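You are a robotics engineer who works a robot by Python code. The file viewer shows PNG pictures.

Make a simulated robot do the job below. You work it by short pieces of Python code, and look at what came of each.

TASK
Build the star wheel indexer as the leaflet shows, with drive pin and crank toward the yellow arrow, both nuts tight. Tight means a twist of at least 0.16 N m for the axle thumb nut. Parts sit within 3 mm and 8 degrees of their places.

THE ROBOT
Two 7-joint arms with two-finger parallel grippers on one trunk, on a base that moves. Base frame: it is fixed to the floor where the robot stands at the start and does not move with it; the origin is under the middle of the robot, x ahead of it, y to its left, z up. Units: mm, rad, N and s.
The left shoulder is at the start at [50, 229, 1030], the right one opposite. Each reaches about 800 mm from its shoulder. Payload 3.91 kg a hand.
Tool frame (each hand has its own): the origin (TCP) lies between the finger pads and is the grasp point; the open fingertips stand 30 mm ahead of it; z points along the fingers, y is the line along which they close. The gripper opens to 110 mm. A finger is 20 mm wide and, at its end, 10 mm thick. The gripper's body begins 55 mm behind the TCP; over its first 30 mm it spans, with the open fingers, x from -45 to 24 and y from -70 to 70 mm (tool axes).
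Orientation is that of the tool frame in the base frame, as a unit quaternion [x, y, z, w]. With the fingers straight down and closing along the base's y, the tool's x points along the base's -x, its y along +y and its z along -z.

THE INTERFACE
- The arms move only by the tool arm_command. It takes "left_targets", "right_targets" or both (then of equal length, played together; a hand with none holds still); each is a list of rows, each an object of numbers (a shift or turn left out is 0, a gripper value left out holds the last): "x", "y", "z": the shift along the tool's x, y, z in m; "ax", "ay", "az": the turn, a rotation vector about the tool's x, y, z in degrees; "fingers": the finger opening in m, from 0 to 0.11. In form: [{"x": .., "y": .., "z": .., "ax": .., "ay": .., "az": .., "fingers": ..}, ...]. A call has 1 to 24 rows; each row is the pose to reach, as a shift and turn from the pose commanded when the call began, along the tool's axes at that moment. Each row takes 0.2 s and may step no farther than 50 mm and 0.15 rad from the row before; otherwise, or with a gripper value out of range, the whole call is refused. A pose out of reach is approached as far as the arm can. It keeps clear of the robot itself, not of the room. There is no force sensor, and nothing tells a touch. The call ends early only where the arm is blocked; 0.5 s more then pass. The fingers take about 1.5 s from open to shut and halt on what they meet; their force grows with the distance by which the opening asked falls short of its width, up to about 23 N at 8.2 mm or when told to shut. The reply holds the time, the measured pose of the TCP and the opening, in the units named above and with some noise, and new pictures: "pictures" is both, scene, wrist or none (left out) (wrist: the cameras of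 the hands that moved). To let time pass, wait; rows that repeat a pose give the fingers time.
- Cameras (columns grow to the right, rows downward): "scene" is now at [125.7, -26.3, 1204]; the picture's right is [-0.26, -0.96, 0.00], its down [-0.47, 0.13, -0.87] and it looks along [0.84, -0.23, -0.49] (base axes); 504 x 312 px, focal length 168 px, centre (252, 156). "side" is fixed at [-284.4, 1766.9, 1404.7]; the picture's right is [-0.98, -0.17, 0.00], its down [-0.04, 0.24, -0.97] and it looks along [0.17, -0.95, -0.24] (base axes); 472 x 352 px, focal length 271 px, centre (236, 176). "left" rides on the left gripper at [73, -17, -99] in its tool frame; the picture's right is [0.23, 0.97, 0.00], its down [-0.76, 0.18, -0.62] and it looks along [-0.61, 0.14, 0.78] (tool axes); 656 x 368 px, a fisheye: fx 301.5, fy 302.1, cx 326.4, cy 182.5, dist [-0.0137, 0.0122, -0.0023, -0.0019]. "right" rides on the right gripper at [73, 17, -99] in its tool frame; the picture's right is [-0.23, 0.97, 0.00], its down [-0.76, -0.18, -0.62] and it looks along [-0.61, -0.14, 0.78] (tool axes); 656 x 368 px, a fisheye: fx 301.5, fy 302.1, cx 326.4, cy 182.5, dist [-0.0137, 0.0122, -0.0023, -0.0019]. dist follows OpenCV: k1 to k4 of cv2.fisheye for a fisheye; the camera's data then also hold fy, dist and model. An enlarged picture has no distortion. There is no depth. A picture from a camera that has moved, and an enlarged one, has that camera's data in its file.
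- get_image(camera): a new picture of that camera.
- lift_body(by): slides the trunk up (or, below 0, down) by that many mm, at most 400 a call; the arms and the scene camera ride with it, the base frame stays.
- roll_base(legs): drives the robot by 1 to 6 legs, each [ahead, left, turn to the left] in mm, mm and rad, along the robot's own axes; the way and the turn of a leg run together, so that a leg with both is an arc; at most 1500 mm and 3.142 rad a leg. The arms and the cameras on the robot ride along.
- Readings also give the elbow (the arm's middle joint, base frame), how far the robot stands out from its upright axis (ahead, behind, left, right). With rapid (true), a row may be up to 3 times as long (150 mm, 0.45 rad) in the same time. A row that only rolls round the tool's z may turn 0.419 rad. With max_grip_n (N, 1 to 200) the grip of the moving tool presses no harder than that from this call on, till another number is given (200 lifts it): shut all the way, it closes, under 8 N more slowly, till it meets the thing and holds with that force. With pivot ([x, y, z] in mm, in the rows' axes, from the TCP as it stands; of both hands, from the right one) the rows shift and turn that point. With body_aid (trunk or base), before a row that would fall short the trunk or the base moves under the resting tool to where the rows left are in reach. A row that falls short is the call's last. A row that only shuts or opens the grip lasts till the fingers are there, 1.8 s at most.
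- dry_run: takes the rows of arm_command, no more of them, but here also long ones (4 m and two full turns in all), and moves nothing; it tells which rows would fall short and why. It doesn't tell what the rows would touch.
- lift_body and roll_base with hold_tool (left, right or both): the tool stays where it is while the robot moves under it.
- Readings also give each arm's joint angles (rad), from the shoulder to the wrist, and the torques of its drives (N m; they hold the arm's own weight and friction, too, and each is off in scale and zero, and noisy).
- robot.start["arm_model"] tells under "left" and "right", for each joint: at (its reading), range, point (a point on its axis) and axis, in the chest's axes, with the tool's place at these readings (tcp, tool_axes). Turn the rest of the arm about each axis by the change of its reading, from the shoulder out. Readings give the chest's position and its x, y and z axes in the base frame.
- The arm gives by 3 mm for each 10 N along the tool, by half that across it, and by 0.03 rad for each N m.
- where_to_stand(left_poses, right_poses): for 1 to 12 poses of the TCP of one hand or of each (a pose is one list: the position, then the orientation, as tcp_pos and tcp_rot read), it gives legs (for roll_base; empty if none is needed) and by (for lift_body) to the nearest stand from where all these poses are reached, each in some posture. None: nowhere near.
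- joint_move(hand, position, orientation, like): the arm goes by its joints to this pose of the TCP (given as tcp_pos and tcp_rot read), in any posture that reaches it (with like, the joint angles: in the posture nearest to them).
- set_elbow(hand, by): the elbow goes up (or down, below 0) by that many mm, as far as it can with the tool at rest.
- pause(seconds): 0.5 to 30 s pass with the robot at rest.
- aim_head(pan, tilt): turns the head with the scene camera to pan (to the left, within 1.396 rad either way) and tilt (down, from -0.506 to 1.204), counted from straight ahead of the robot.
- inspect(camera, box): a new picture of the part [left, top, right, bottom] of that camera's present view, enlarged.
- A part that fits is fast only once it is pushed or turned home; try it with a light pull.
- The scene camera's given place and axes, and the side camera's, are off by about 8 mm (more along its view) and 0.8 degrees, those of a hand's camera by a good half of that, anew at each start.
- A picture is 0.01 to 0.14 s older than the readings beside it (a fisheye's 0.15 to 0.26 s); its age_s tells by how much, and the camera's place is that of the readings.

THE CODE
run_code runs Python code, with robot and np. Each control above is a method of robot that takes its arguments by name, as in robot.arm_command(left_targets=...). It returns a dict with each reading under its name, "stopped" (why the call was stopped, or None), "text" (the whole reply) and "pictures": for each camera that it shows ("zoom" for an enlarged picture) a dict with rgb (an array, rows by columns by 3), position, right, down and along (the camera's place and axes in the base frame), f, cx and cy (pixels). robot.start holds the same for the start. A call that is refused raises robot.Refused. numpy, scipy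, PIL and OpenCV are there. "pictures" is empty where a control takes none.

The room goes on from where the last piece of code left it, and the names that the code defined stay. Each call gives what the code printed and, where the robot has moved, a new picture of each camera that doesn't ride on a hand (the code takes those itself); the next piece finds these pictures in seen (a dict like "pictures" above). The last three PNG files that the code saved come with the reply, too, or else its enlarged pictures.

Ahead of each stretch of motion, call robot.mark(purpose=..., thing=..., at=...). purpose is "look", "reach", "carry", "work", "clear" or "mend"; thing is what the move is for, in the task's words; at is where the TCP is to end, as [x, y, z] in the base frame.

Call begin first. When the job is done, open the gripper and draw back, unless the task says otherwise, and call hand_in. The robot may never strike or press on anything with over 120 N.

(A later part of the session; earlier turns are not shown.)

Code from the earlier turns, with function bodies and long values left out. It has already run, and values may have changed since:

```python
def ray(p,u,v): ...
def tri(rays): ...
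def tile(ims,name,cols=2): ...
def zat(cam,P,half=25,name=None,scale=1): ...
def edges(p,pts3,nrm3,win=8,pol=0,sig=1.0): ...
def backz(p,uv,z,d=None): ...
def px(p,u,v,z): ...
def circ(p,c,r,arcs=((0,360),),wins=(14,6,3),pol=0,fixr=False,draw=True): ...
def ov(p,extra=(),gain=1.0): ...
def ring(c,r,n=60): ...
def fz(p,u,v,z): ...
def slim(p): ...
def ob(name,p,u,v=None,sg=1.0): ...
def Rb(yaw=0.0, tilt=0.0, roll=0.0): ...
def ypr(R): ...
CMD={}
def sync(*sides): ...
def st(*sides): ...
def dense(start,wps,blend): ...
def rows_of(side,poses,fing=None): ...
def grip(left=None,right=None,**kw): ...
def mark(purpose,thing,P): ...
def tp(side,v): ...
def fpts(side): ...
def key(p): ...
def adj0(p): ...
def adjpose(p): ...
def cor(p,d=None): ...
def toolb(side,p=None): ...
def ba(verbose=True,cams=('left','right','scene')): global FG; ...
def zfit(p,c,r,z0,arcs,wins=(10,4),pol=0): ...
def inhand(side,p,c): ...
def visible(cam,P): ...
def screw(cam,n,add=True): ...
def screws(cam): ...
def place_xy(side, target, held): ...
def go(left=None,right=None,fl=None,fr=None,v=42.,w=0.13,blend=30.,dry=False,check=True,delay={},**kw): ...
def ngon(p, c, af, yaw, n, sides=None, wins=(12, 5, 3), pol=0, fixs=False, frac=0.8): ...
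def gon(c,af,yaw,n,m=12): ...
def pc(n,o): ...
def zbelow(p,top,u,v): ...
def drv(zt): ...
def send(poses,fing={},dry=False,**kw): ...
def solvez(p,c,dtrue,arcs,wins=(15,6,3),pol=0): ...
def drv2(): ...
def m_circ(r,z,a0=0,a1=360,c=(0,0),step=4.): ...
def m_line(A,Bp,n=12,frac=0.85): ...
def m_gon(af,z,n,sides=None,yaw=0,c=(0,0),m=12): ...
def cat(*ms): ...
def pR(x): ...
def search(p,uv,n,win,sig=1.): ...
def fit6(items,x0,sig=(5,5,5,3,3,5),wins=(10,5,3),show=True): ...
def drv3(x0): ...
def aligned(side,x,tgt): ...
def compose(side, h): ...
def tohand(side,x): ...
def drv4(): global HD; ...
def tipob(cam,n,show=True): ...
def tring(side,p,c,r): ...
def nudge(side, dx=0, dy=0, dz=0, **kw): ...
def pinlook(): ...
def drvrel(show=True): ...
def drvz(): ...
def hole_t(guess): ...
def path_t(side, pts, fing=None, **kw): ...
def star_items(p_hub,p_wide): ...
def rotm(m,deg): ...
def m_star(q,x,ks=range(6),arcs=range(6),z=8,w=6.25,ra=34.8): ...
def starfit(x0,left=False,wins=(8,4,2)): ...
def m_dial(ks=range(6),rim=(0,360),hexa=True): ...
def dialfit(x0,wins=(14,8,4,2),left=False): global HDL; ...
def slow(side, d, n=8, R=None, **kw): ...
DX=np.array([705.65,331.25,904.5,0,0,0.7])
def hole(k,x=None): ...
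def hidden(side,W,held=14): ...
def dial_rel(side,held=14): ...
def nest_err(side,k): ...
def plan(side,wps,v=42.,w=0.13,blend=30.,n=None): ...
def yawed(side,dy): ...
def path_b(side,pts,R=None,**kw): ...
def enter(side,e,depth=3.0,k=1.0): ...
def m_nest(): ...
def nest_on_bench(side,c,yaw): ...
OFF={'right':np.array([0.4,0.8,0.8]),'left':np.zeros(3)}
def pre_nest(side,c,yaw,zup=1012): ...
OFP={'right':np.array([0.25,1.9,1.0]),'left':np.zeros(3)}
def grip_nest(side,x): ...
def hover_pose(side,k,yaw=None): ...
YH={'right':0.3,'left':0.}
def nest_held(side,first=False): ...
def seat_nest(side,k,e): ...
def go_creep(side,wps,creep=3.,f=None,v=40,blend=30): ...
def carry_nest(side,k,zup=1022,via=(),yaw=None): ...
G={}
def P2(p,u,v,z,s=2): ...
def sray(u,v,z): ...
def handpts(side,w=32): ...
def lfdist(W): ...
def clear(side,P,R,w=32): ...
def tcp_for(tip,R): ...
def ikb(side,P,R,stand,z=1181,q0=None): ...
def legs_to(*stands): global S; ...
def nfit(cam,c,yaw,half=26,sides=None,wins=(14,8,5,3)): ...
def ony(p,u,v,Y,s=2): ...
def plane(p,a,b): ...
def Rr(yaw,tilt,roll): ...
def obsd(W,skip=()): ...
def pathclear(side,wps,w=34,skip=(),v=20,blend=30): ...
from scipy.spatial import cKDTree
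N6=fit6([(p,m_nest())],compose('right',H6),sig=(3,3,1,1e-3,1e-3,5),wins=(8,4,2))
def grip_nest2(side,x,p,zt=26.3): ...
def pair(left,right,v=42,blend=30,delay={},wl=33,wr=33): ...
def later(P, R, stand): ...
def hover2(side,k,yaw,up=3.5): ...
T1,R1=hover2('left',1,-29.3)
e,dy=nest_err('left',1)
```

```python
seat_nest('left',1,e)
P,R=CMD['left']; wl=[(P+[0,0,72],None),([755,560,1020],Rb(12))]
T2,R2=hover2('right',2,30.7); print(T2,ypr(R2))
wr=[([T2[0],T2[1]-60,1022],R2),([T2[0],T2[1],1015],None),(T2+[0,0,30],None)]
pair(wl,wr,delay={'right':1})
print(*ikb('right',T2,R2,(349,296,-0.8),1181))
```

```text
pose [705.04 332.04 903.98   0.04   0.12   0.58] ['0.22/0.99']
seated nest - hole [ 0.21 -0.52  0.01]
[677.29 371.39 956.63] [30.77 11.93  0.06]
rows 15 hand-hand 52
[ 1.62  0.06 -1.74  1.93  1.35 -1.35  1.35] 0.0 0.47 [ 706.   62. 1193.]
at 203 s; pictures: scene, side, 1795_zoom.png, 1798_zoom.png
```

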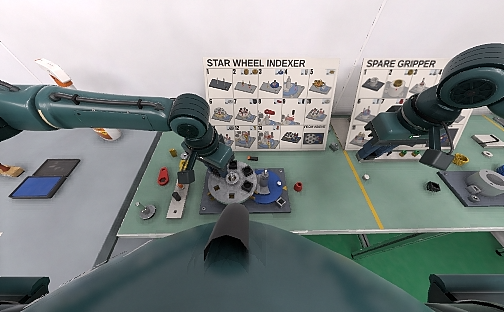

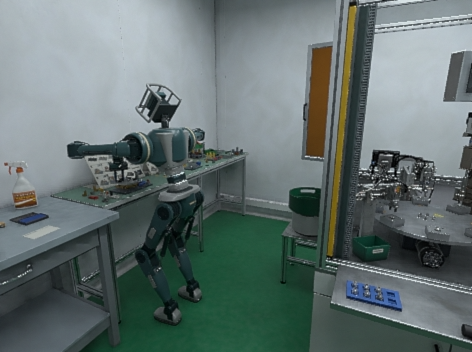

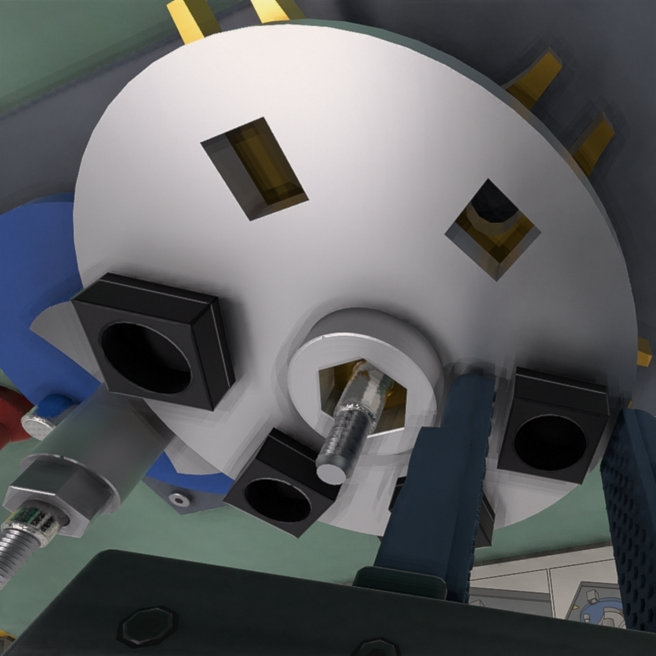

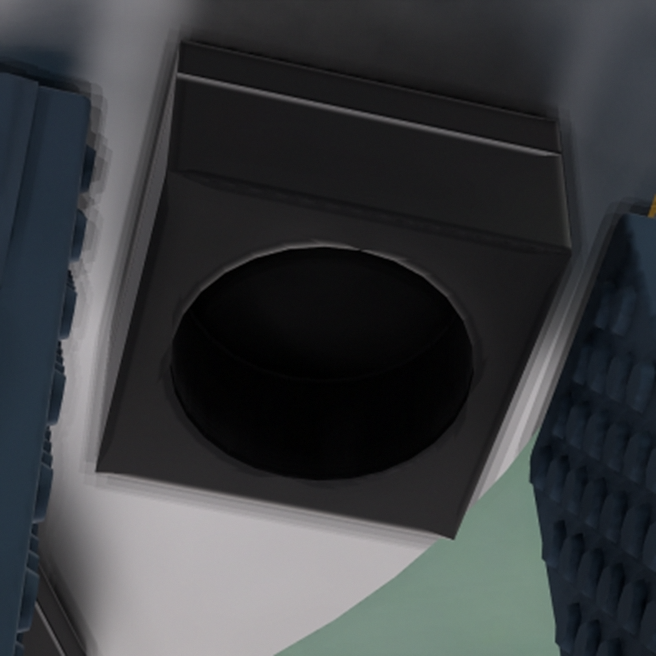

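```python
def creep_poses(side,wps,creep=3.,v=42,blend=30):
    wps=list(wps); T=np.array(wps[-1][0],float); wps[-1]=(T+[0,0,creep],wps[-1][1])
    N=plan(side,wps,v,0.13,blend); ps=plan(side,wps,v,0.13,blend,N); R=ps[-1][1]
    return ps[:-1]+[(T+[0,0,creep*k],R) for k in (0.8,0.45,0.2,0.05,0)]
def poses_of(side,wps,v=42,blend=30): return plan(side,wps,v,0.13,blend,plan(side,wps,v,0.13,blend))
def both(pl,pr,dl=0,dr=0,fl=None,fr=None,minsep=35,run=True):
    pl=[CMD['left']]*dl+pl; pr=[CMD['right']]*dr+pr; n=max(len(pl),len(pr)); pl=pl+[pl[-1]]*(n-len(pl)); pr=pr+[pr[-1]]*(n-len(pr))
    Hl=handpts('left',40); Hr=handpts('right',40); d=min(cKDTree(a[0]+Hl@a[1].T).query(b[0]+Hr@b[1].T)[0].min() for a,b in zip(pl,pr)); print('rows',n,'hand-hand %.0f'%d)
    t=robot.dry_run(left_targets=rows_of('left',pl[:24]),right_targets=rows_of('right',pr[:24]))['text']
    if d<minsep or not t.startswith('every row is in reach'): raise RuntimeError(t)
    if run: return send({'left':pl,'right':pr},{'left':fl,'right':fr})
mark('carry','nest',T2)
both(poses_of('left',wl),creep_poses('right',[([T2[0],T2[1]-60,1022],R2),([T2[0],T2[1],1015],None),(T2,None)]),dr=1)
st('left','right'); e,dy=nest_err('right',2)
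```

```text
rows 20 hand-hand 59
left [ 754.98  559.91 1021.32] [11.76  0.03 -0.14] cmd-act [ 0.02  0.09 -1.32] w 32.0 q [1.7, 1.108, -1.632, 2.032, 1.648, -1.592, 1.141] tq [8.53, 0.1, 5.43, -0.98, 0.08, -0.04, 0.15]
right [676.77 373.17 956.8 ] [30.84 11.97  0.06] cmd-act [ 0.52 -1.77 -0.17] w 23.4 q [1.489, 0.073, -1.637, 1.927, 1.267, -1.477, 1.318] tq [10.38, -0.37, 7.46, 0.39, -0.27, 0.04, -0.15]
 nest in hand [ 1.88 -0.02 32.8 ]
pose [705.41 332.25 904.63  -0.08   0.     0.53] ['0.14/0.99']
 >> to hole [-0.01 -2.12 -4.25] dyaw -0.46 tilt [ 0.1  -0.04]
at 208 s; pictures: scene, side, a.png
```

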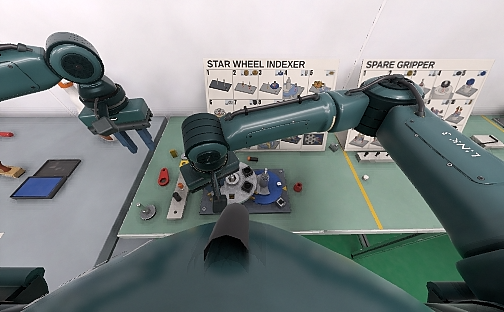

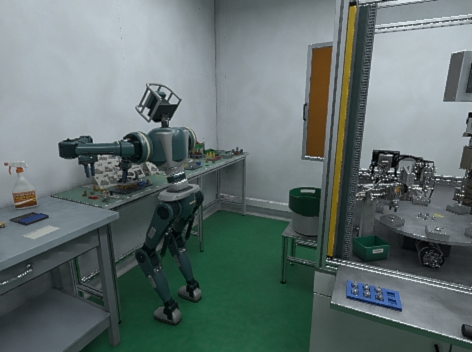

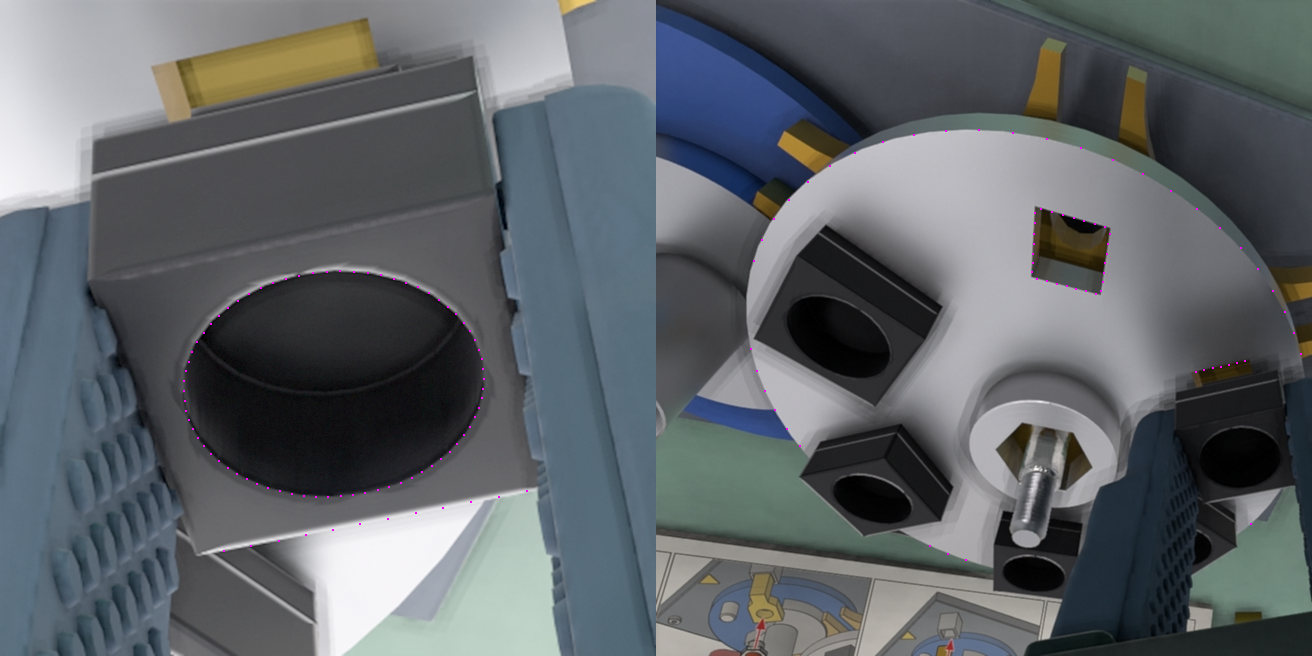

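```python
slow('right',[e[0],e[1],e[2]+1.5],5,R=yawed('right',-0.25)); st('right'); e,dy=nest_err('right',2)
```

```text
right [676.91 370.24 953.99] [30.85 11.96  0.17] cmd-act [ 0.37 -0.97 -0.12] w 23.4 q [1.484, 0.08, -1.642, 1.932, 1.26, -1.471, 1.318] tq [10.52, 0.32, 7.5, 0.75, -0.3, 0.01, -0.12]
 nest in hand [ 1.89 -0.02 32.78]
pose [705.45 330.67 903.58   0.02   0.05   0.52] ['0.13/0.98']
 >> to hole [-0.04 -0.84 -2.41] dyaw -0.48 tilt [ 0.09 -0.02]
at 209 s; pictures: scene, side, a.png
```

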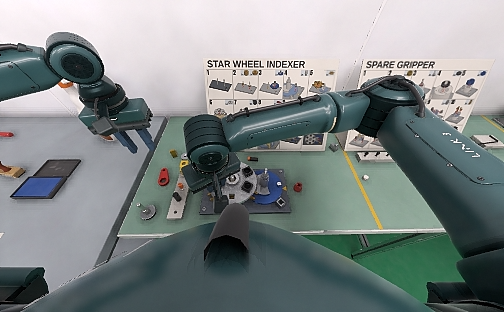

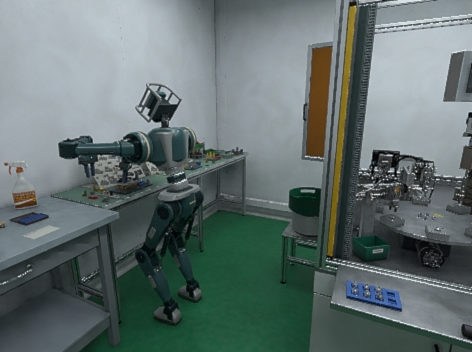

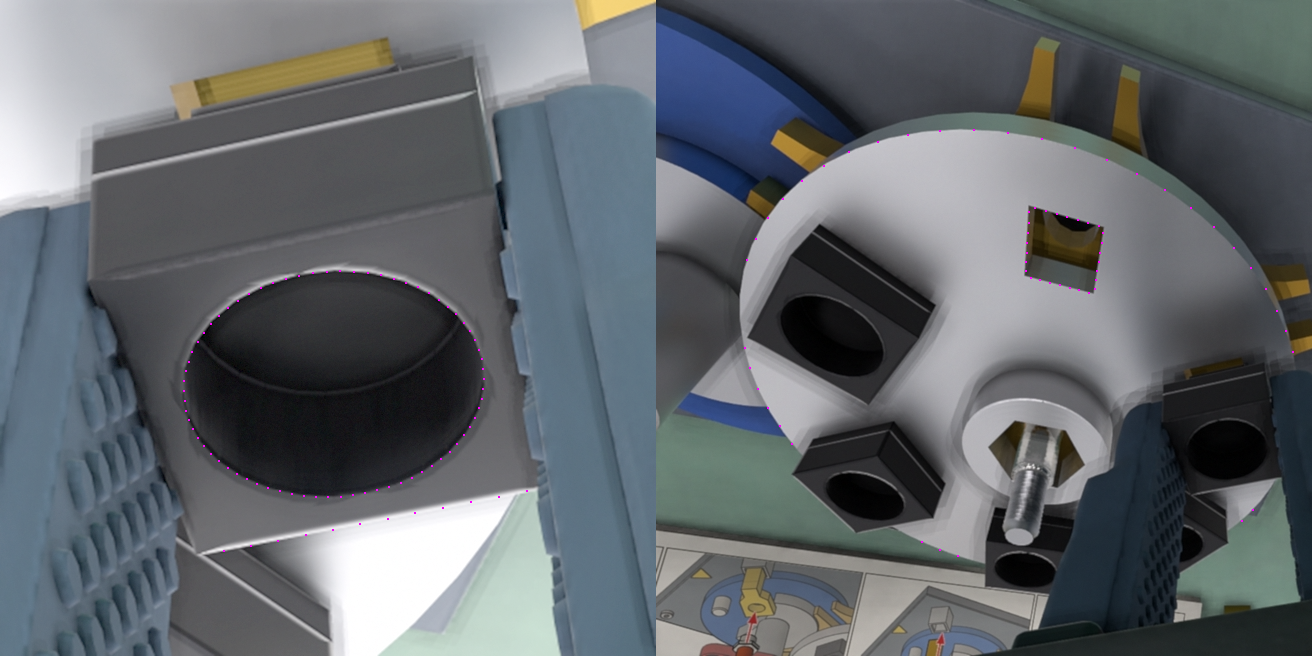

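```python
enter('right',e,depth=2.2); st('right'); e,dy=nest_err('right',2)
```

```text
right [677.78 369.49 950.27] [30.83 11.92  0.18] cmd-act [-0.53 -1.06 -1.01] w 23.4 q [1.477, 0.086, -1.649, 1.932, 1.253, -1.466, 1.314] tq [10.55, -0.09, 7.4, -0.06, -0.36, -0.4, -0.14]
 nest in hand [ 1.88 -0.02 32.79]
pose [706.61 331.53 904.68  -0.03   0.04   0.98] ['0.12/0.98']
 >> to hole [-0.05  0.59  2.38] dyaw 0.00 tilt [0.12 0.03]
at 210 s; pictures: scene, side, a.png
```

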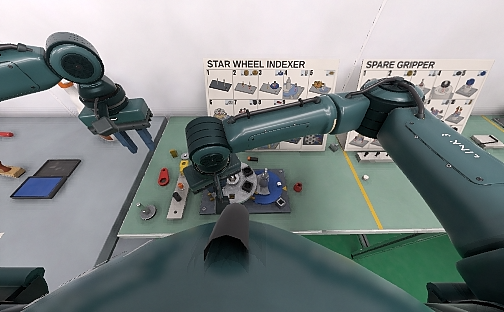

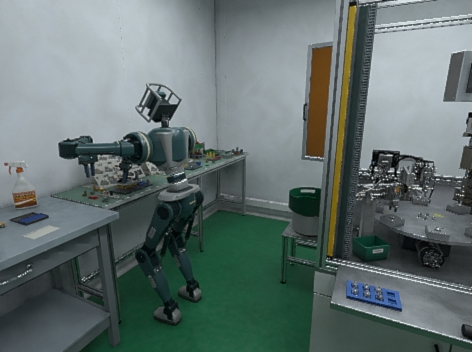

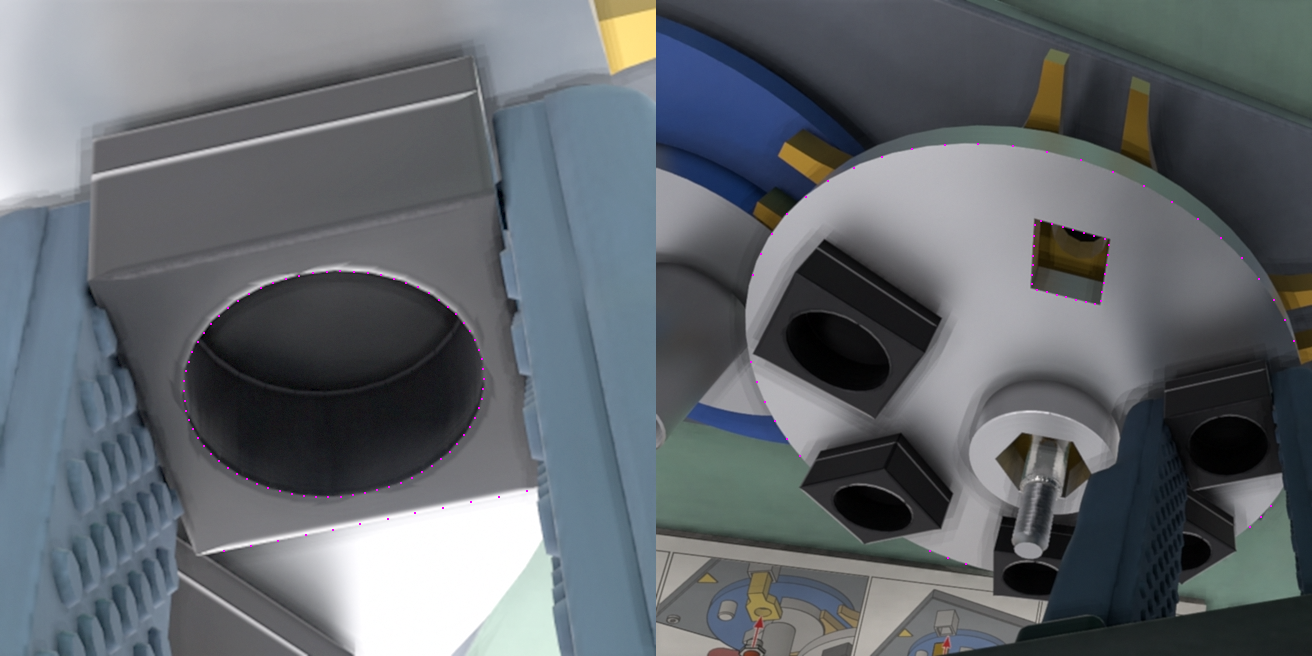

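```python
seat_nest('right',2,e*[1,2.6,1])
P,R=CMD['right']; c=N6[:2]; Rn=Rb(N6[5]); o=OFF['right']
wr=[(P+[0,0,72],None),([700,-150,1018],None),(np.r_[c,975]+o,Rn),(np.r_[c,915]+o,None)]
print(N6); print(plan('right',wr,45)); print(*ikb('right',np.r_[c,892],Rn,(349,296,-0.8),1181))
```

```text
pose [706.43 332.91 904.7   -0.02   0.04   0.99] ['0.12/0.97']
seated nest - hole [ 0.56 -0.13  0.04]
[ 704.87 -284.45  858.71    0.25    0.59  -24.71]
26
[ 0.62  1.53 -0.9   1.48  1.56 -1.29  0.36] 0.0 0.71 [ 419. -243. 1164.]
at 212 s; pictures: scene, side, 1857_zoom.png, 1860_zoom.png
```

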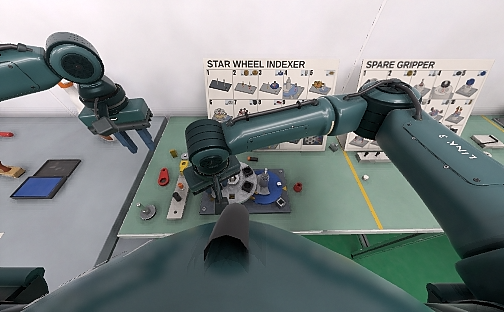

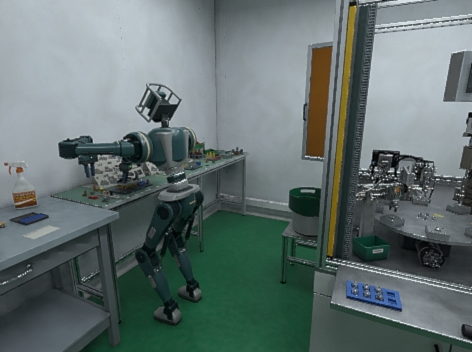

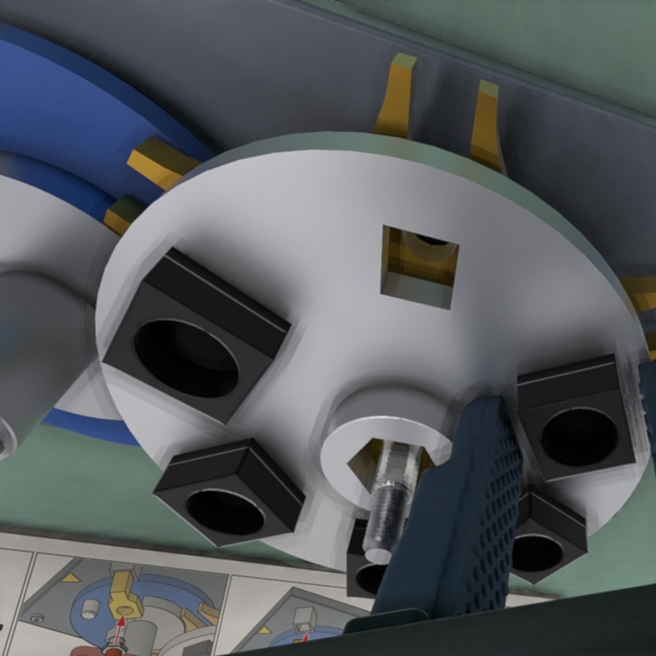

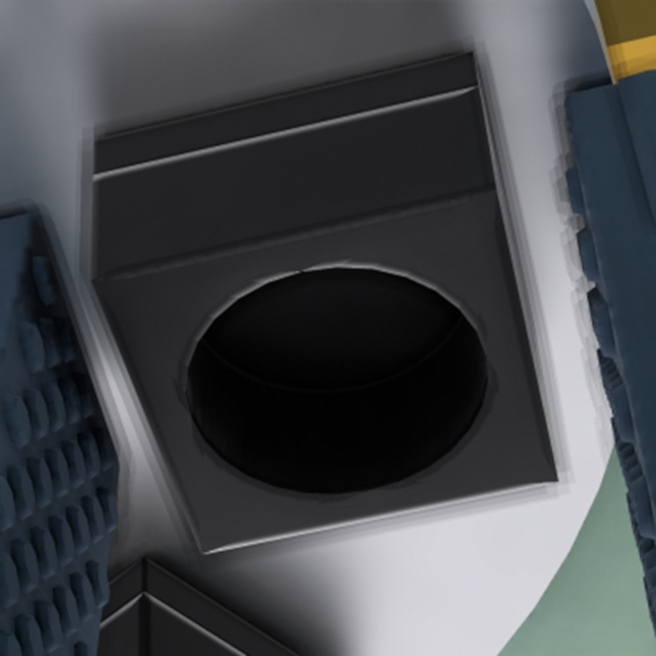

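```python
DX[5]=0.95
Rn=Rb(N6[5],14); C=np.r_[N6[:2],866]; Pn=C-Rn@[0,0,26.3]+[0,0,0.8]
wr=[(P+[0,0,66],None),([690,120,1012],None),(Pn-Rn@[0,0,80]+[0,15,0],Rn),(Pn-Rn@[0,0,22],None)]
print(plan('right',wr,48)); pathclear('right',wr+[(Pn,None)],32,skip=('n4','n5'))
```

```text
20
leaflet 141.1 wall 317.2 obst (14.1, 'gplate') lowest 860.5
at 212 s; pictures: none, as the robot has not moved
```

```python
mark('reach','nest',Pn); go(right=wr,v=46); st('right')
xh,p=nest_on_bench('right',N6[:2],N6[5]); rel=inhand('right',p,np.r_[xh[:2],xh[2]+8]); print(rel)
if abs(rel[0])<4 and abs(rel[1])<3.5 and abs(rel[2]-48.5)<3:
    xr,p2=grip_nest2('right',xh,p); tile([ov(p,[],1.8),ov(p2,[],1.8)],'a.png')
else: tile([ov(p,[],1.8)],'a.png')
```

```text
right [ 695.42 -278.16  914.01] [-24.59  13.92   0.19] cmd-act [-1.16 -1.4  -0.35] w 32.3 q [1.326, 1.719, -1.618, 1.745, 1.442, -1.063, 0.487] tq [3.63, 3.54, 7.56, 0.14, -0.22, 0.15, -0.08]
pose [ 705.26 -284.67  858.05    0.      0.    -25.27] ['0.33/0.86']
[ 0.22 -1.99 49.35]
right [ 699.08 -282.01  892.05] [-25.15  13.95   0.14] cmd-act [-0.74 -1.53 -0.8 ] w 23.8 q [1.292, 1.681, -1.651, 1.7, 1.435, -0.995, 0.499] tq [4.12, 3.74, 7.61, -0.05, -0.11, 0.07, -0.13]
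pose [ 704.92 -284.62  858.93    0.      0.    -25.27] ['0.26/0.82']
in hand [ 1.78  0.03 33.69] -0.12362462415192255
at 219 s; pictures: scene, side, a.png
```

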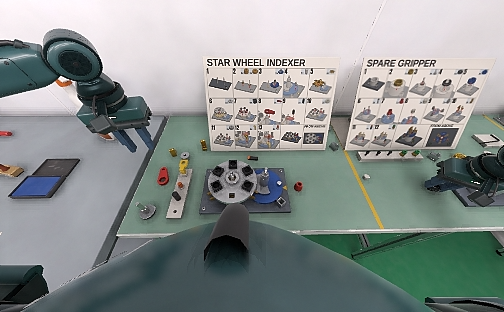

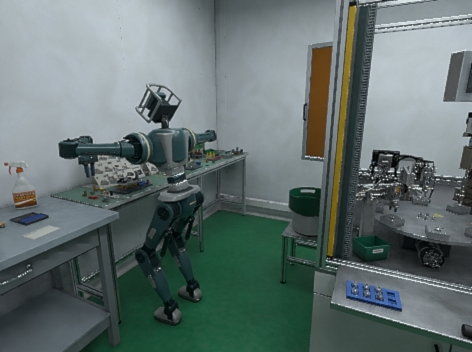

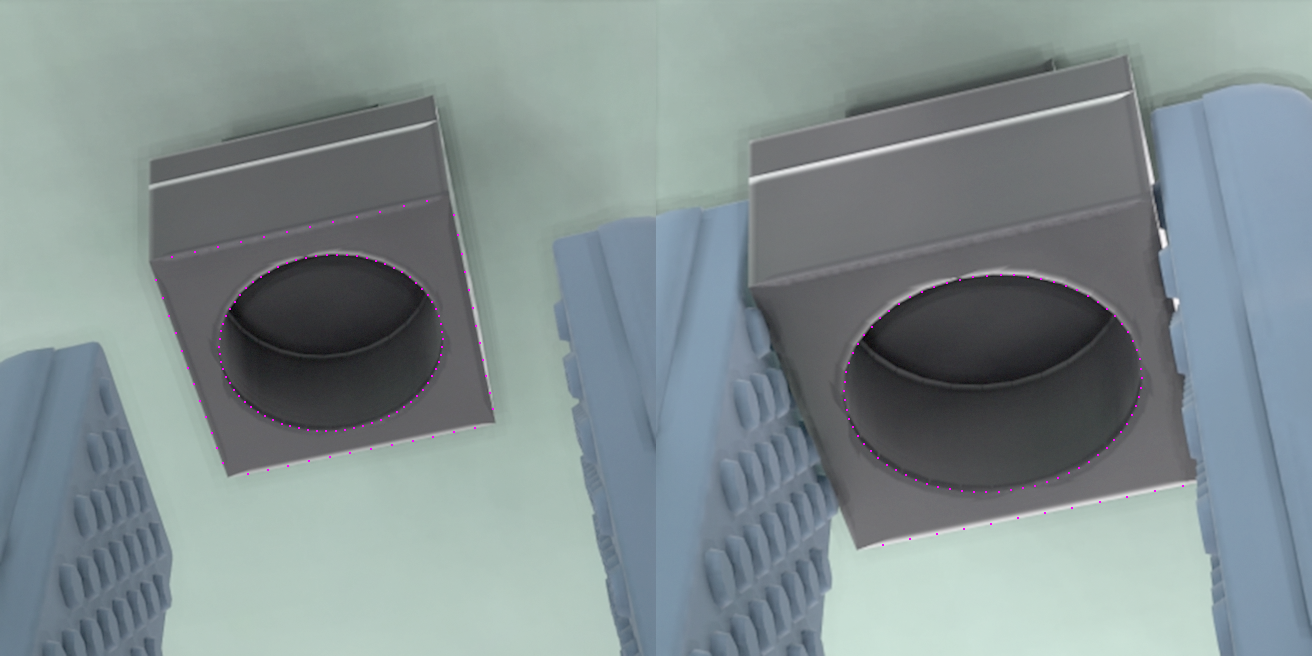

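```python
OFP['right']=np.array([0.3,-0.2,0.3])
T3,R3=hover2('right',3,0.9); print(T3,ypr(R3)); P,R=CMD['right']
wr=[(P+[0,3,60],None),([680,60,1022],None),([T3[0],T3[1]-25,1020],R3),(T3+[0,0,40],None),(T3,None)]
mark('carry','nest',T3); go_creep('right',wr,v=46); st('right'); e,dy=nest_err('right',3)
```

```text
[651.57 330.02 956.92] [ 1.02 13.95  0.14]
24 rows
right [652.03 331.27 957.27] [ 0.81 13.99  0.31] cmd-act [-0.47 -1.25 -0.35] w 23.5 q [1.501, 0.115, -1.648, 2.098, 1.243, -1.62, 1.957] tq [9.67, -0.14, 6.89, 0.56, -0.37, -0.12, -0.15]
 nest in hand [ 1.9   0.03 33.51]
pose [706.55 331.94 903.75  -0.04   0.05   0.95] ['0.07/1.00']
 >> to hole [ 0.27 -0.45 -5.  ] dyaw -0.01 tilt [ 0.2  -0.08]
at 223 s; pictures: scene, side, a.png
```

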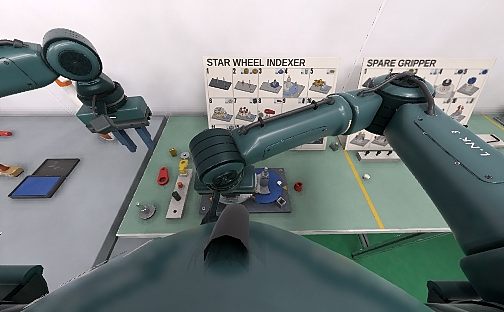

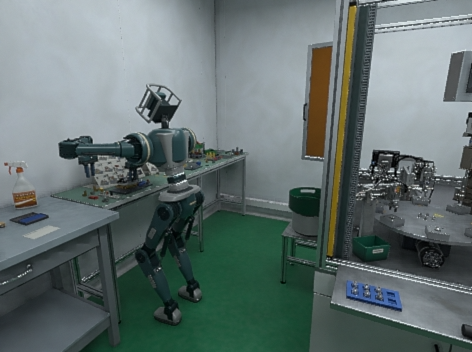

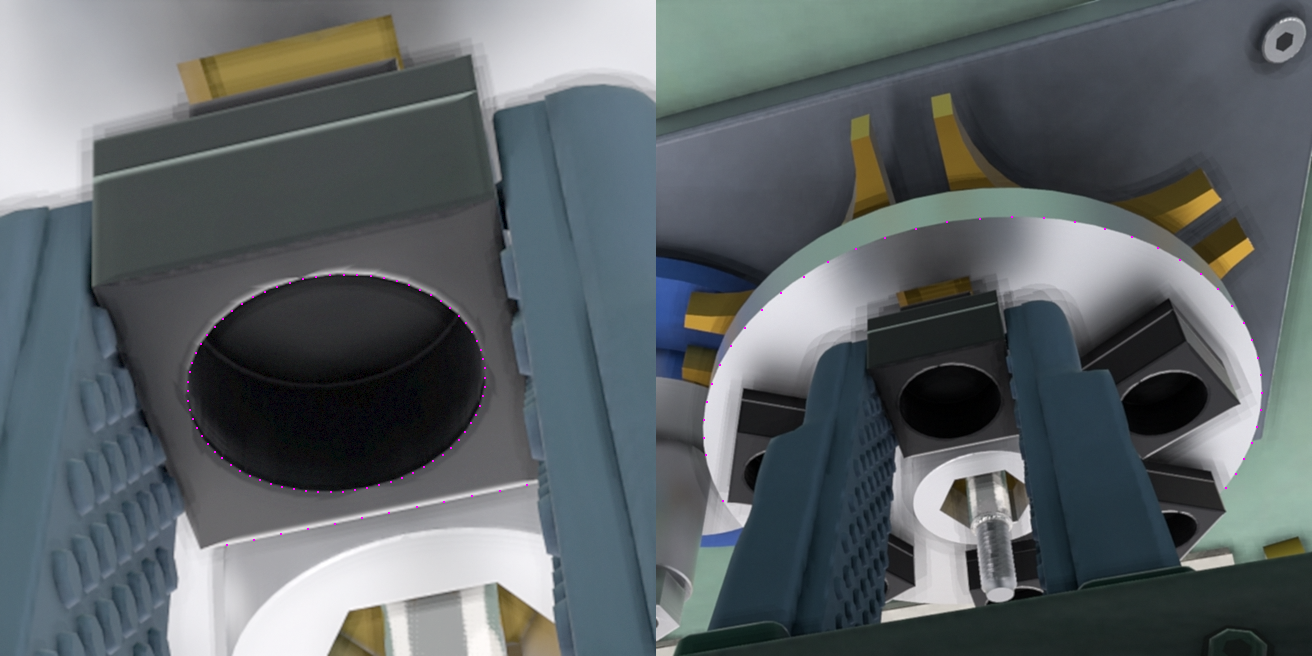

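```python
xn,p=nest_held('right'); xd,p2=dial_rel('right')
mh=cat(m_line([-55.29,-7.29,8],[-55.29,7.29,8],10),m_line([-55.29,-7.29,8],[-52,-7.29,8],5,.7),m_line([-55.29,7.29,8],[-52,7.29,8],5,.7))
pz=zat('right',hole(3,xd)+[-6,0,0],13)
m2=m_dial([],(0,360),False); W=m2[0]@pR(DX).T+DX[:3]; ok=~hidden('right',W)
xd=fit6([(p2,(m2[0][ok],m2[1][ok])),(pz,mh)],xd,sig=(3,3,3,.3,.3,2),wins=(10,6,3,2))
e=hole(3,xd)-(xn[:3]+pR(xn)@[0,0,-7.5]); print(e)
peg=(m_gon(14.0,-7.5,4,(2,))[0])@pR(xn).T+xn[:3]
tile([ov(pz,[peg],1.3)],'a.png',1)
```

```text
nest in hand [ 1.91  0.03 33.49]
pose [706.55 331.93 903.76  -0.04   0.05   0.95] ['0.09/1.00']
pose [706.56 331.95 903.56   0.02   0.01   0.73] ['0.22/1.00', '0.10/0.75']
[ 0.29 -0.27 -5.25]
at 223 s; pictures: a.png
```

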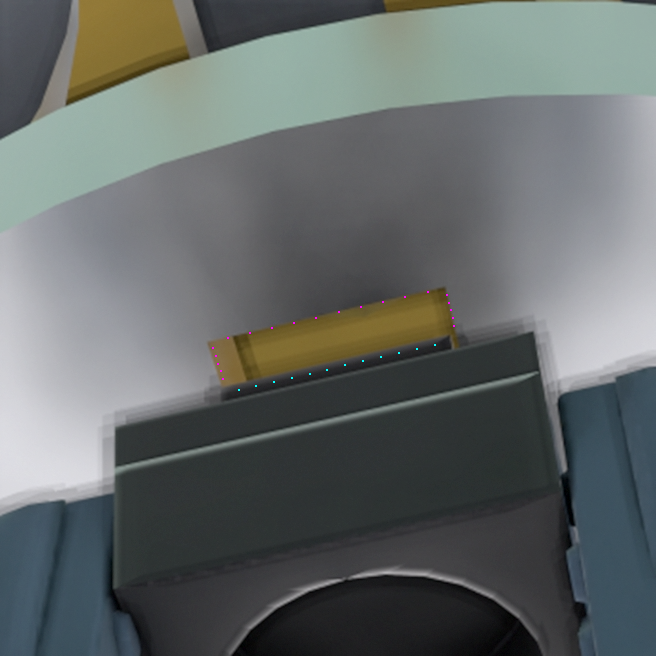

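```python
DX[5]=0.73
enter('right',e*[1,1,1]+[0,0,0.4],depth=2.6); st('right'); e,dy=nest_err('right',3)
```

```text
right [652.26 331.54 950.16] [ 0.83 13.95  0.29] cmd-act [-0.41 -1.79 -0.68] w 23.5 q [1.494, 0.113, -1.676, 2.091, 1.22, -1.597, 1.96] tq [10.68, 0.05, 7.68, 0.78, -0.19, -0.26, -0.12]
 nest in hand [ 1.9   0.04 33.5 ]
pose [706.1  332.21 904.47  -0.06   0.08   0.73] ['0.08/1.00']
 >> to hole [-0.37 -0.26  2.85] dyaw -0.25 tilt [ 0.21 -0.08]
at 225 s; pictures: scene, side, a.png
```

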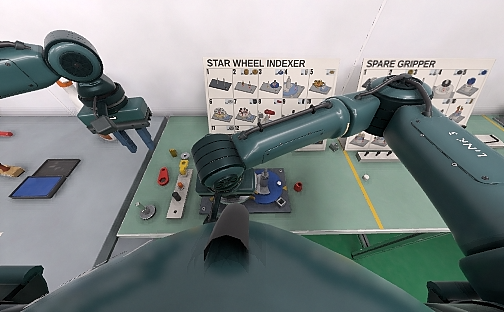

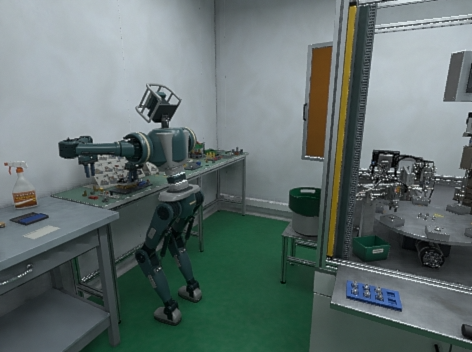

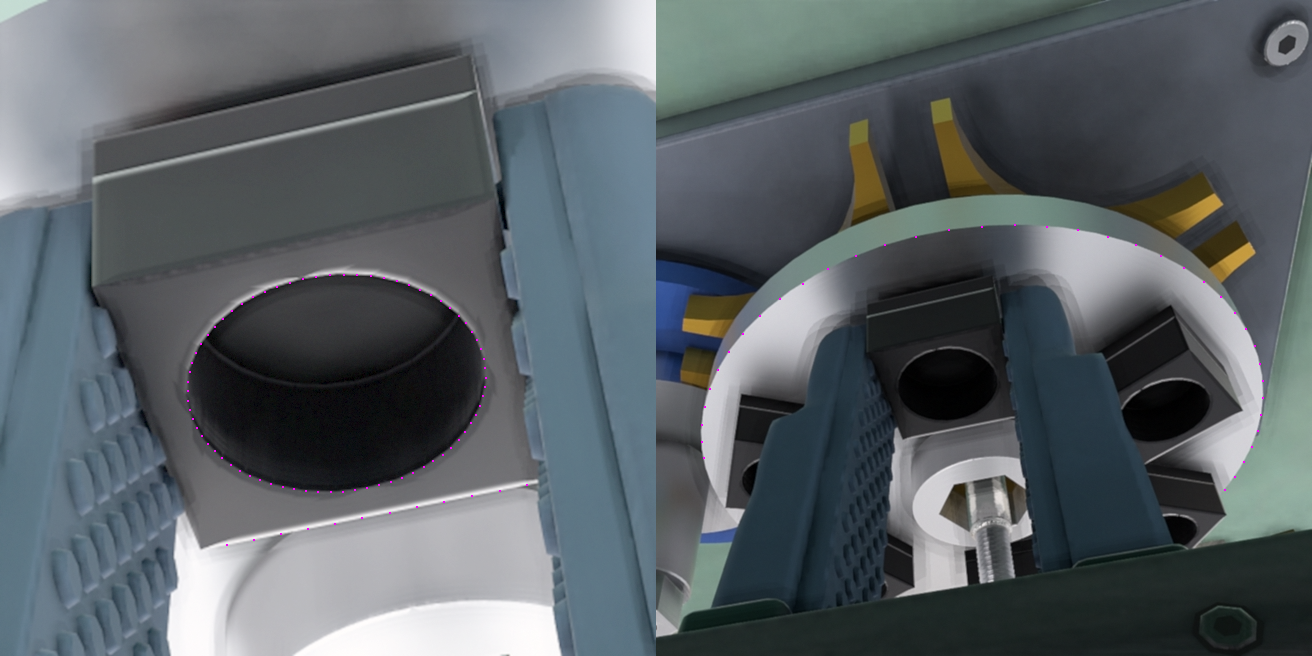

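```python
seat_nest('right',3,e*[1.5,1,1])
pc1=zat('left',[757,561,860],45); pc2=zat('scene',[757,561,858],45)
ph=zat('left',[700,491,875],50); ph2=zat('scene',[715,491,875],60)
tile([pc1,pc2],'a.png'); tile([ph,ph2],'b.png'); G['crankL']=pc1; G['crankS']=pc2
```

```text
pose [706.8  331.71 904.2   -0.06   0.04   0.73] ['0.08/1.00']
seated nest - hole [0.3  0.14 0.15]
at 227 s; pictures: scene, side, a.png, b.png
```

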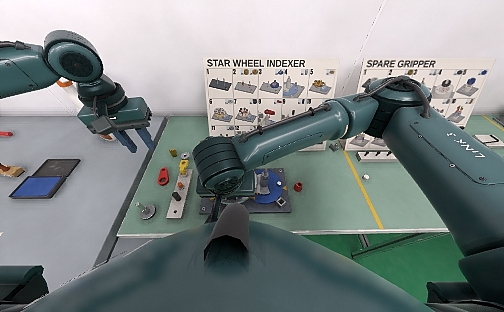

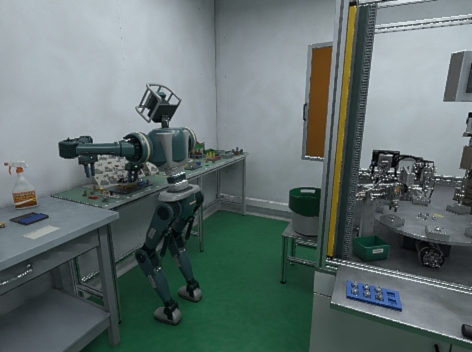

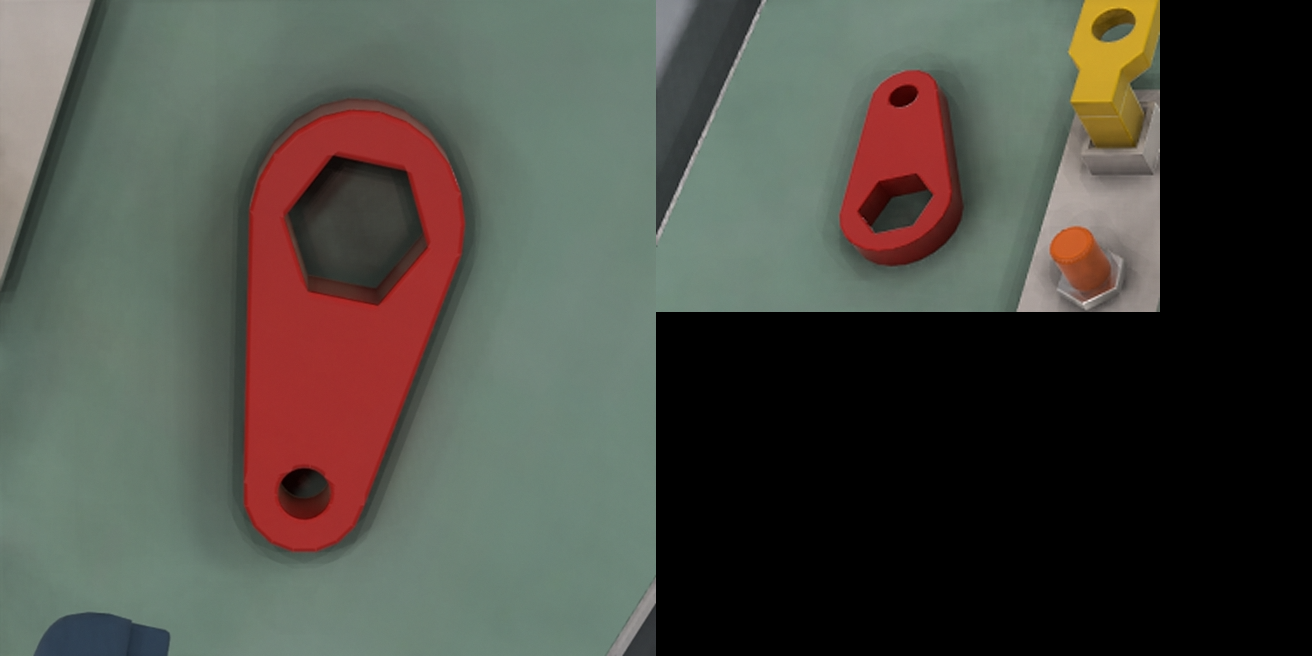

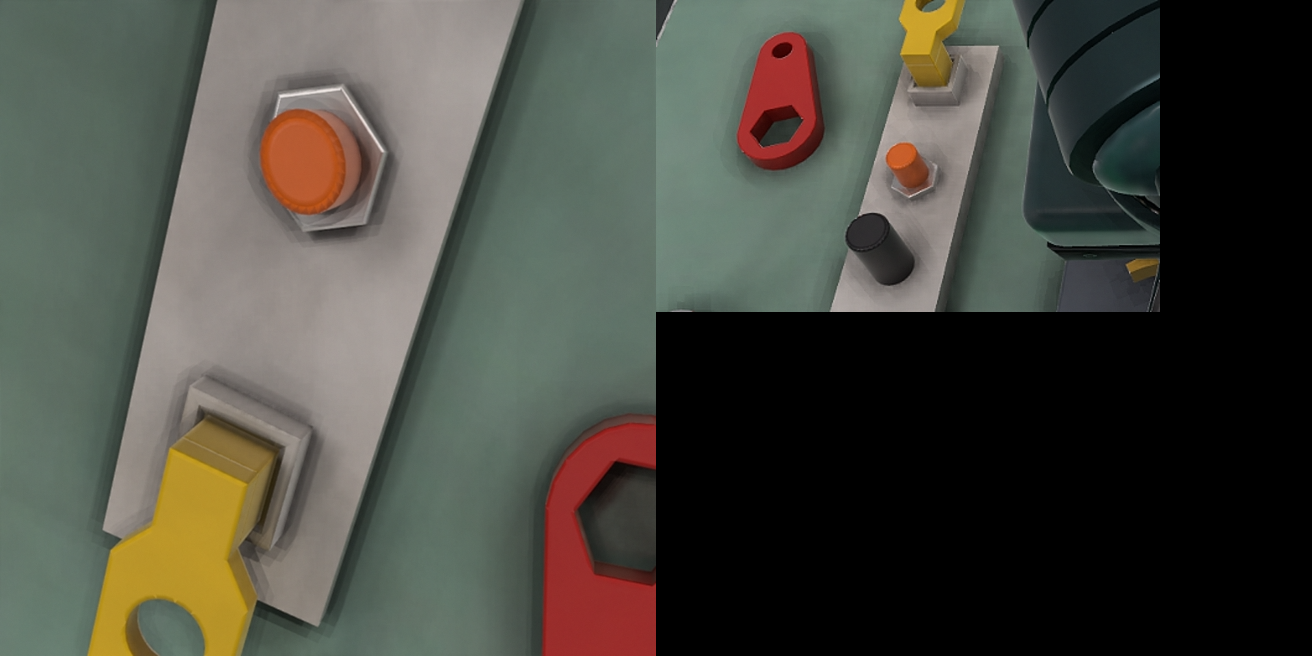

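```python
p=G['crankL']; p['ov']=[]; zt=860.6
h0=px(p,357,228,zt); s0=px(p,305,492,zt); yaw=np.degrees(np.arctan2(*(s0-h0)[1::-1])); print(h0,s0,yaw,np.linalg.norm(s0-h0))
oh=ngon(p,h0,18.4,yaw,6); print(oh['c'],2*oh['r'],oh['yaw'],oh['inl'])
os_=circ(p,s0,4.1); pc('small',os_)
oo=circ(p,oh['c'],15,arcs=((yaw+90,yaw+270),),wins=(6,3)); pc('big',oo)
oe=circ(p,os_['c'],9,arcs=((yaw-75,yaw+75),),wins=(6,3)); pc('end',oe)
print(np.linalg.norm(os_['c']-oh['c']))
ps=G['crankS']; ps['ov']=[]; o2=ngon(ps,oh['c'],18.4,yaw,6,wins=(5,3)); print(o2['c'],2*o2['r'],o2['yaw'])
print('tri',tri([ray(cor(p),*oh['uv']),ray(cor(ps),*o2['uv'])]))
tile([ov(p),ov(ps)],'a.png')
```

```text
[738.15 557.54 860.6 ] [777.08 567.4  860.6 ] 14.22028042326195 40.1619522727889
[738.74 557.72 860.6 ] 18.755793018343454 14.15188943951866 1.0
small [777.44 567.46 860.6 ] d=8.52  mad=0.01 inl=1.00
big [738.7  557.69 860.6 ] d=31.81  mad=0.03 inl=1.00
end [777.33 567.41 860.6 ] d=19.80  mad=0.05 inl=1.00
39.910486079141066
[738.46 556.77 860.6 ] 18.67965438951735 14.269336464173673
tri (array([739.17, 557.77, 859.13]), [0.2054157017088719, 0.20541570170939072])
at 227 s; pictures: a.png
```

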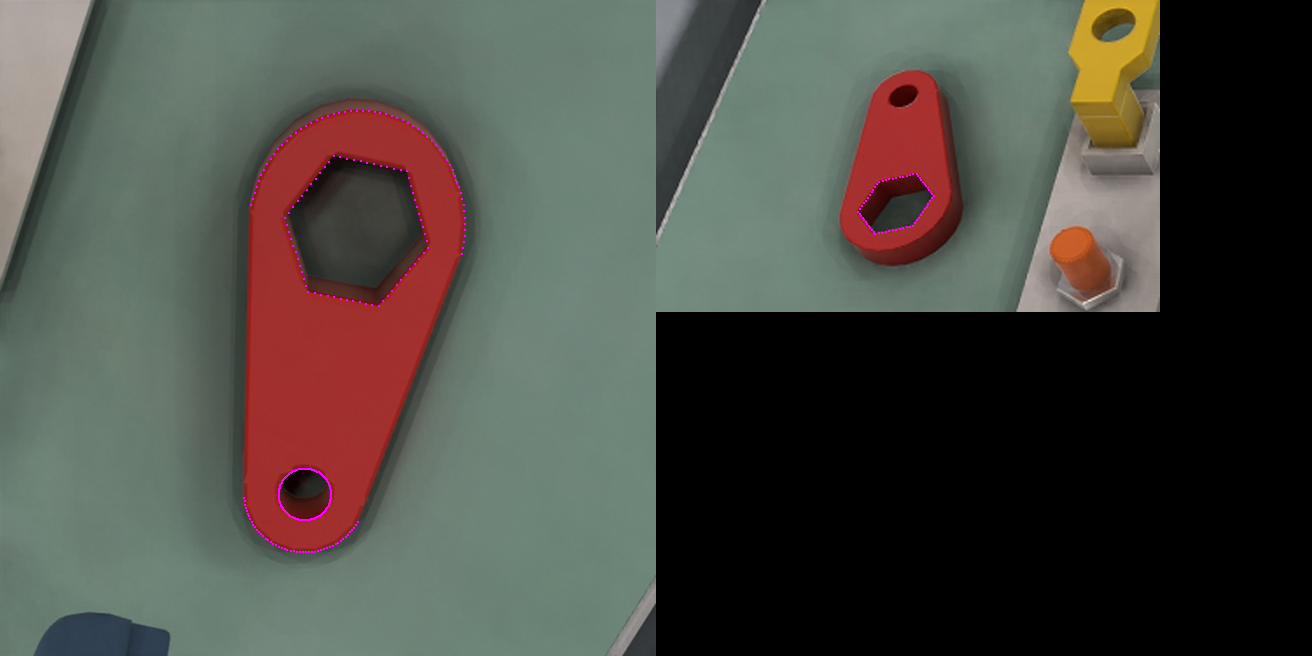

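```python
def m_crank(big=True): 
    m=[m_gon(18.8,0,6,m=8),m_circ(4.27,0,c=(40,0),step=12),m_circ(9.92,0,-70,70,c=(40,0),step=8)]
    if big: m.append(m_circ(15.93,0,130,230,step=6))
    return cat(*m)
XC=np.array([738.8,557.7,860.3,0,0,14.15])
P,R=CMD['right']; wr=[(P+[0,0,70],None),([690,200,1022],None),([690,60,1022],Rb(0))]
Tc=np.array([738.8,557.7,882.3]); wl=[(Tc+[0,0,50],Rb(14.3)),(Tc,None)]
mark('reach','crank',Tc); both(creep_poses('left',wl,v=32),poses_of('right',wr),fl=(42,0.1),fr=None,dl=2); st('left','right')
p=zat('left',tp('left',[-14,0,22]),36); x=fit6([(p,m_crank())],XC,sig=(3,3,1,.01,.01,2),wins=(20,10,5,2)); print(inhand('left',p,x[:3]))
tile([ov(p)],'a.png',1)
```

```text
rows 15 hand-hand 101
left [739.67 558.58 883.16] [14.31 -0.09  0.03] cmd-act [-0.87 -0.88 -0.86] w 41.9 q [1.426, 1.089, -1.789, 2.019, 1.356, -1.292, 1.234] tq [8.31, 1.61, 5.1, 0.44, 0.05, 0.03, 0.11]
right [ 690.76   60.85 1022.75] [ 0.11 -0.07  0.07] cmd-act [-0.76 -0.85 -0.75] w 32.2 q [1.527, 1.1, -1.426, 2.262, 1.625, -1.663, 1.147] tq [8.6, 0.23, 6.55, -0.15, -0.06, -0.09, -0.13]
pose [739.39 557.89 859.27   0.     0.    14.06] ['0.21/0.98']
[ 0.42 -0.61 23.89]
at 230 s; pictures: scene, side, a.png
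```

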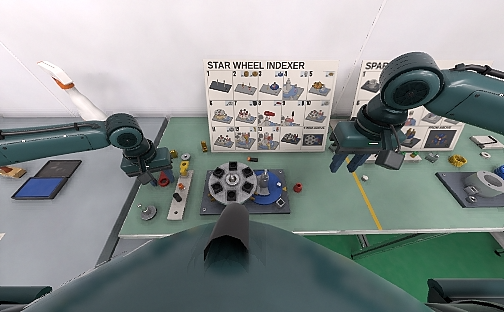

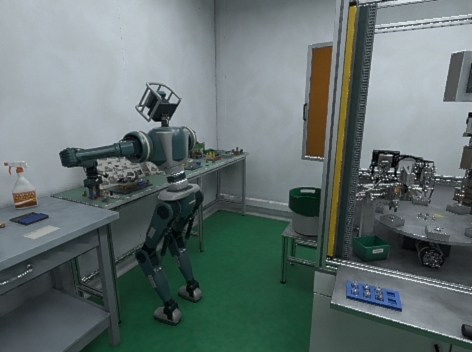

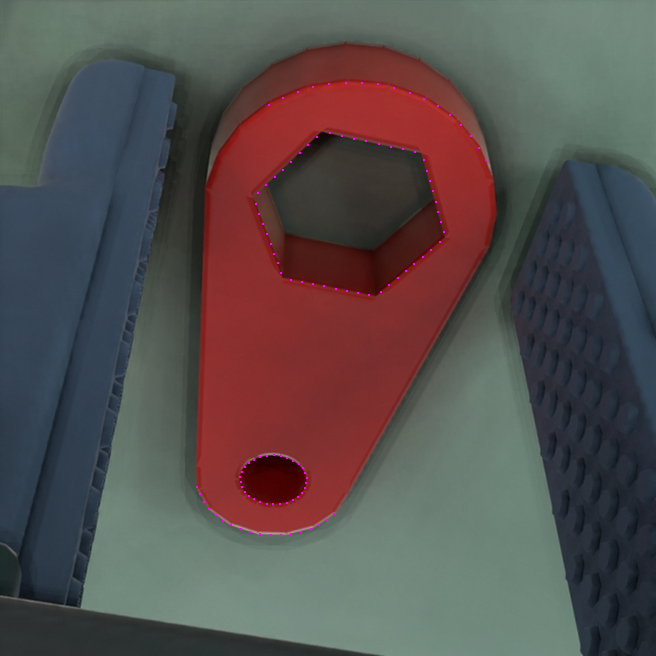

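```python
for u,v in ((372,250),(284,233)):
    print('thickness',zbelow(p,px(p,*((376,294) if u>300 else (282,277)),x[2]),u,v))
grip(left=0); st('left')
p=zat('left',tp('left',[-14,0,22]),36); x=fit6([(p,m_crank())],x,sig=(3,3,1,.01,.01,6),wins=(20,10,5,2)); HC=tohand('left',x); print(HC[0],x[5]-ypr(toolb('left')[1])[0])
pr=zat('right',[706.6,241.3,945],30); psn=zat('scene',[706.6,241.3,945],30)
oh=ngon(pr,[706.6,241.3,942.7],17.75,-89.8,6,sides=(0,1,4,5),wins=(8,4,2)); print(oh['c'],2*oh['r'],oh['yaw'],oh['inl'])
o2=ngon(psn,[706.6,241.3,942.7],17.75,-89.8,6,sides=(0,3,4,5),wins=(4,2)); print(o2['c'],2*o2['r'],o2['yaw'],o2['inl'])
tile([ov(p),ov(pr),ov(psn)],'a.png',2)
```

```text
thickness 849.865376425398
thickness 849.7847648321242
left [739.69 558.53 883.11] [14.31 -0.09  0.03] cmd-act [-0.89 -0.83 -0.81] w 30.7 q [1.426, 1.087, -1.789, 2.019, 1.356, -1.292, 1.234] tq [8.6, 2.24, 5.22, 0.49, 0.05, -0.05, 0.12]
pose [739.3  558.44 859.79   0.    -0.    13.63] ['0.20/0.97']
[ 0.36  0.   23.32] -0.6782316195067573
[706.75 241.35 942.7 ] 17.945693456955325 -90.61679281678798 1.0
[705.68 241.89 942.7 ] 17.95656999728167 -90.19587034397117 0.95
at 231 s; pictures: scene, side, a.png
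```

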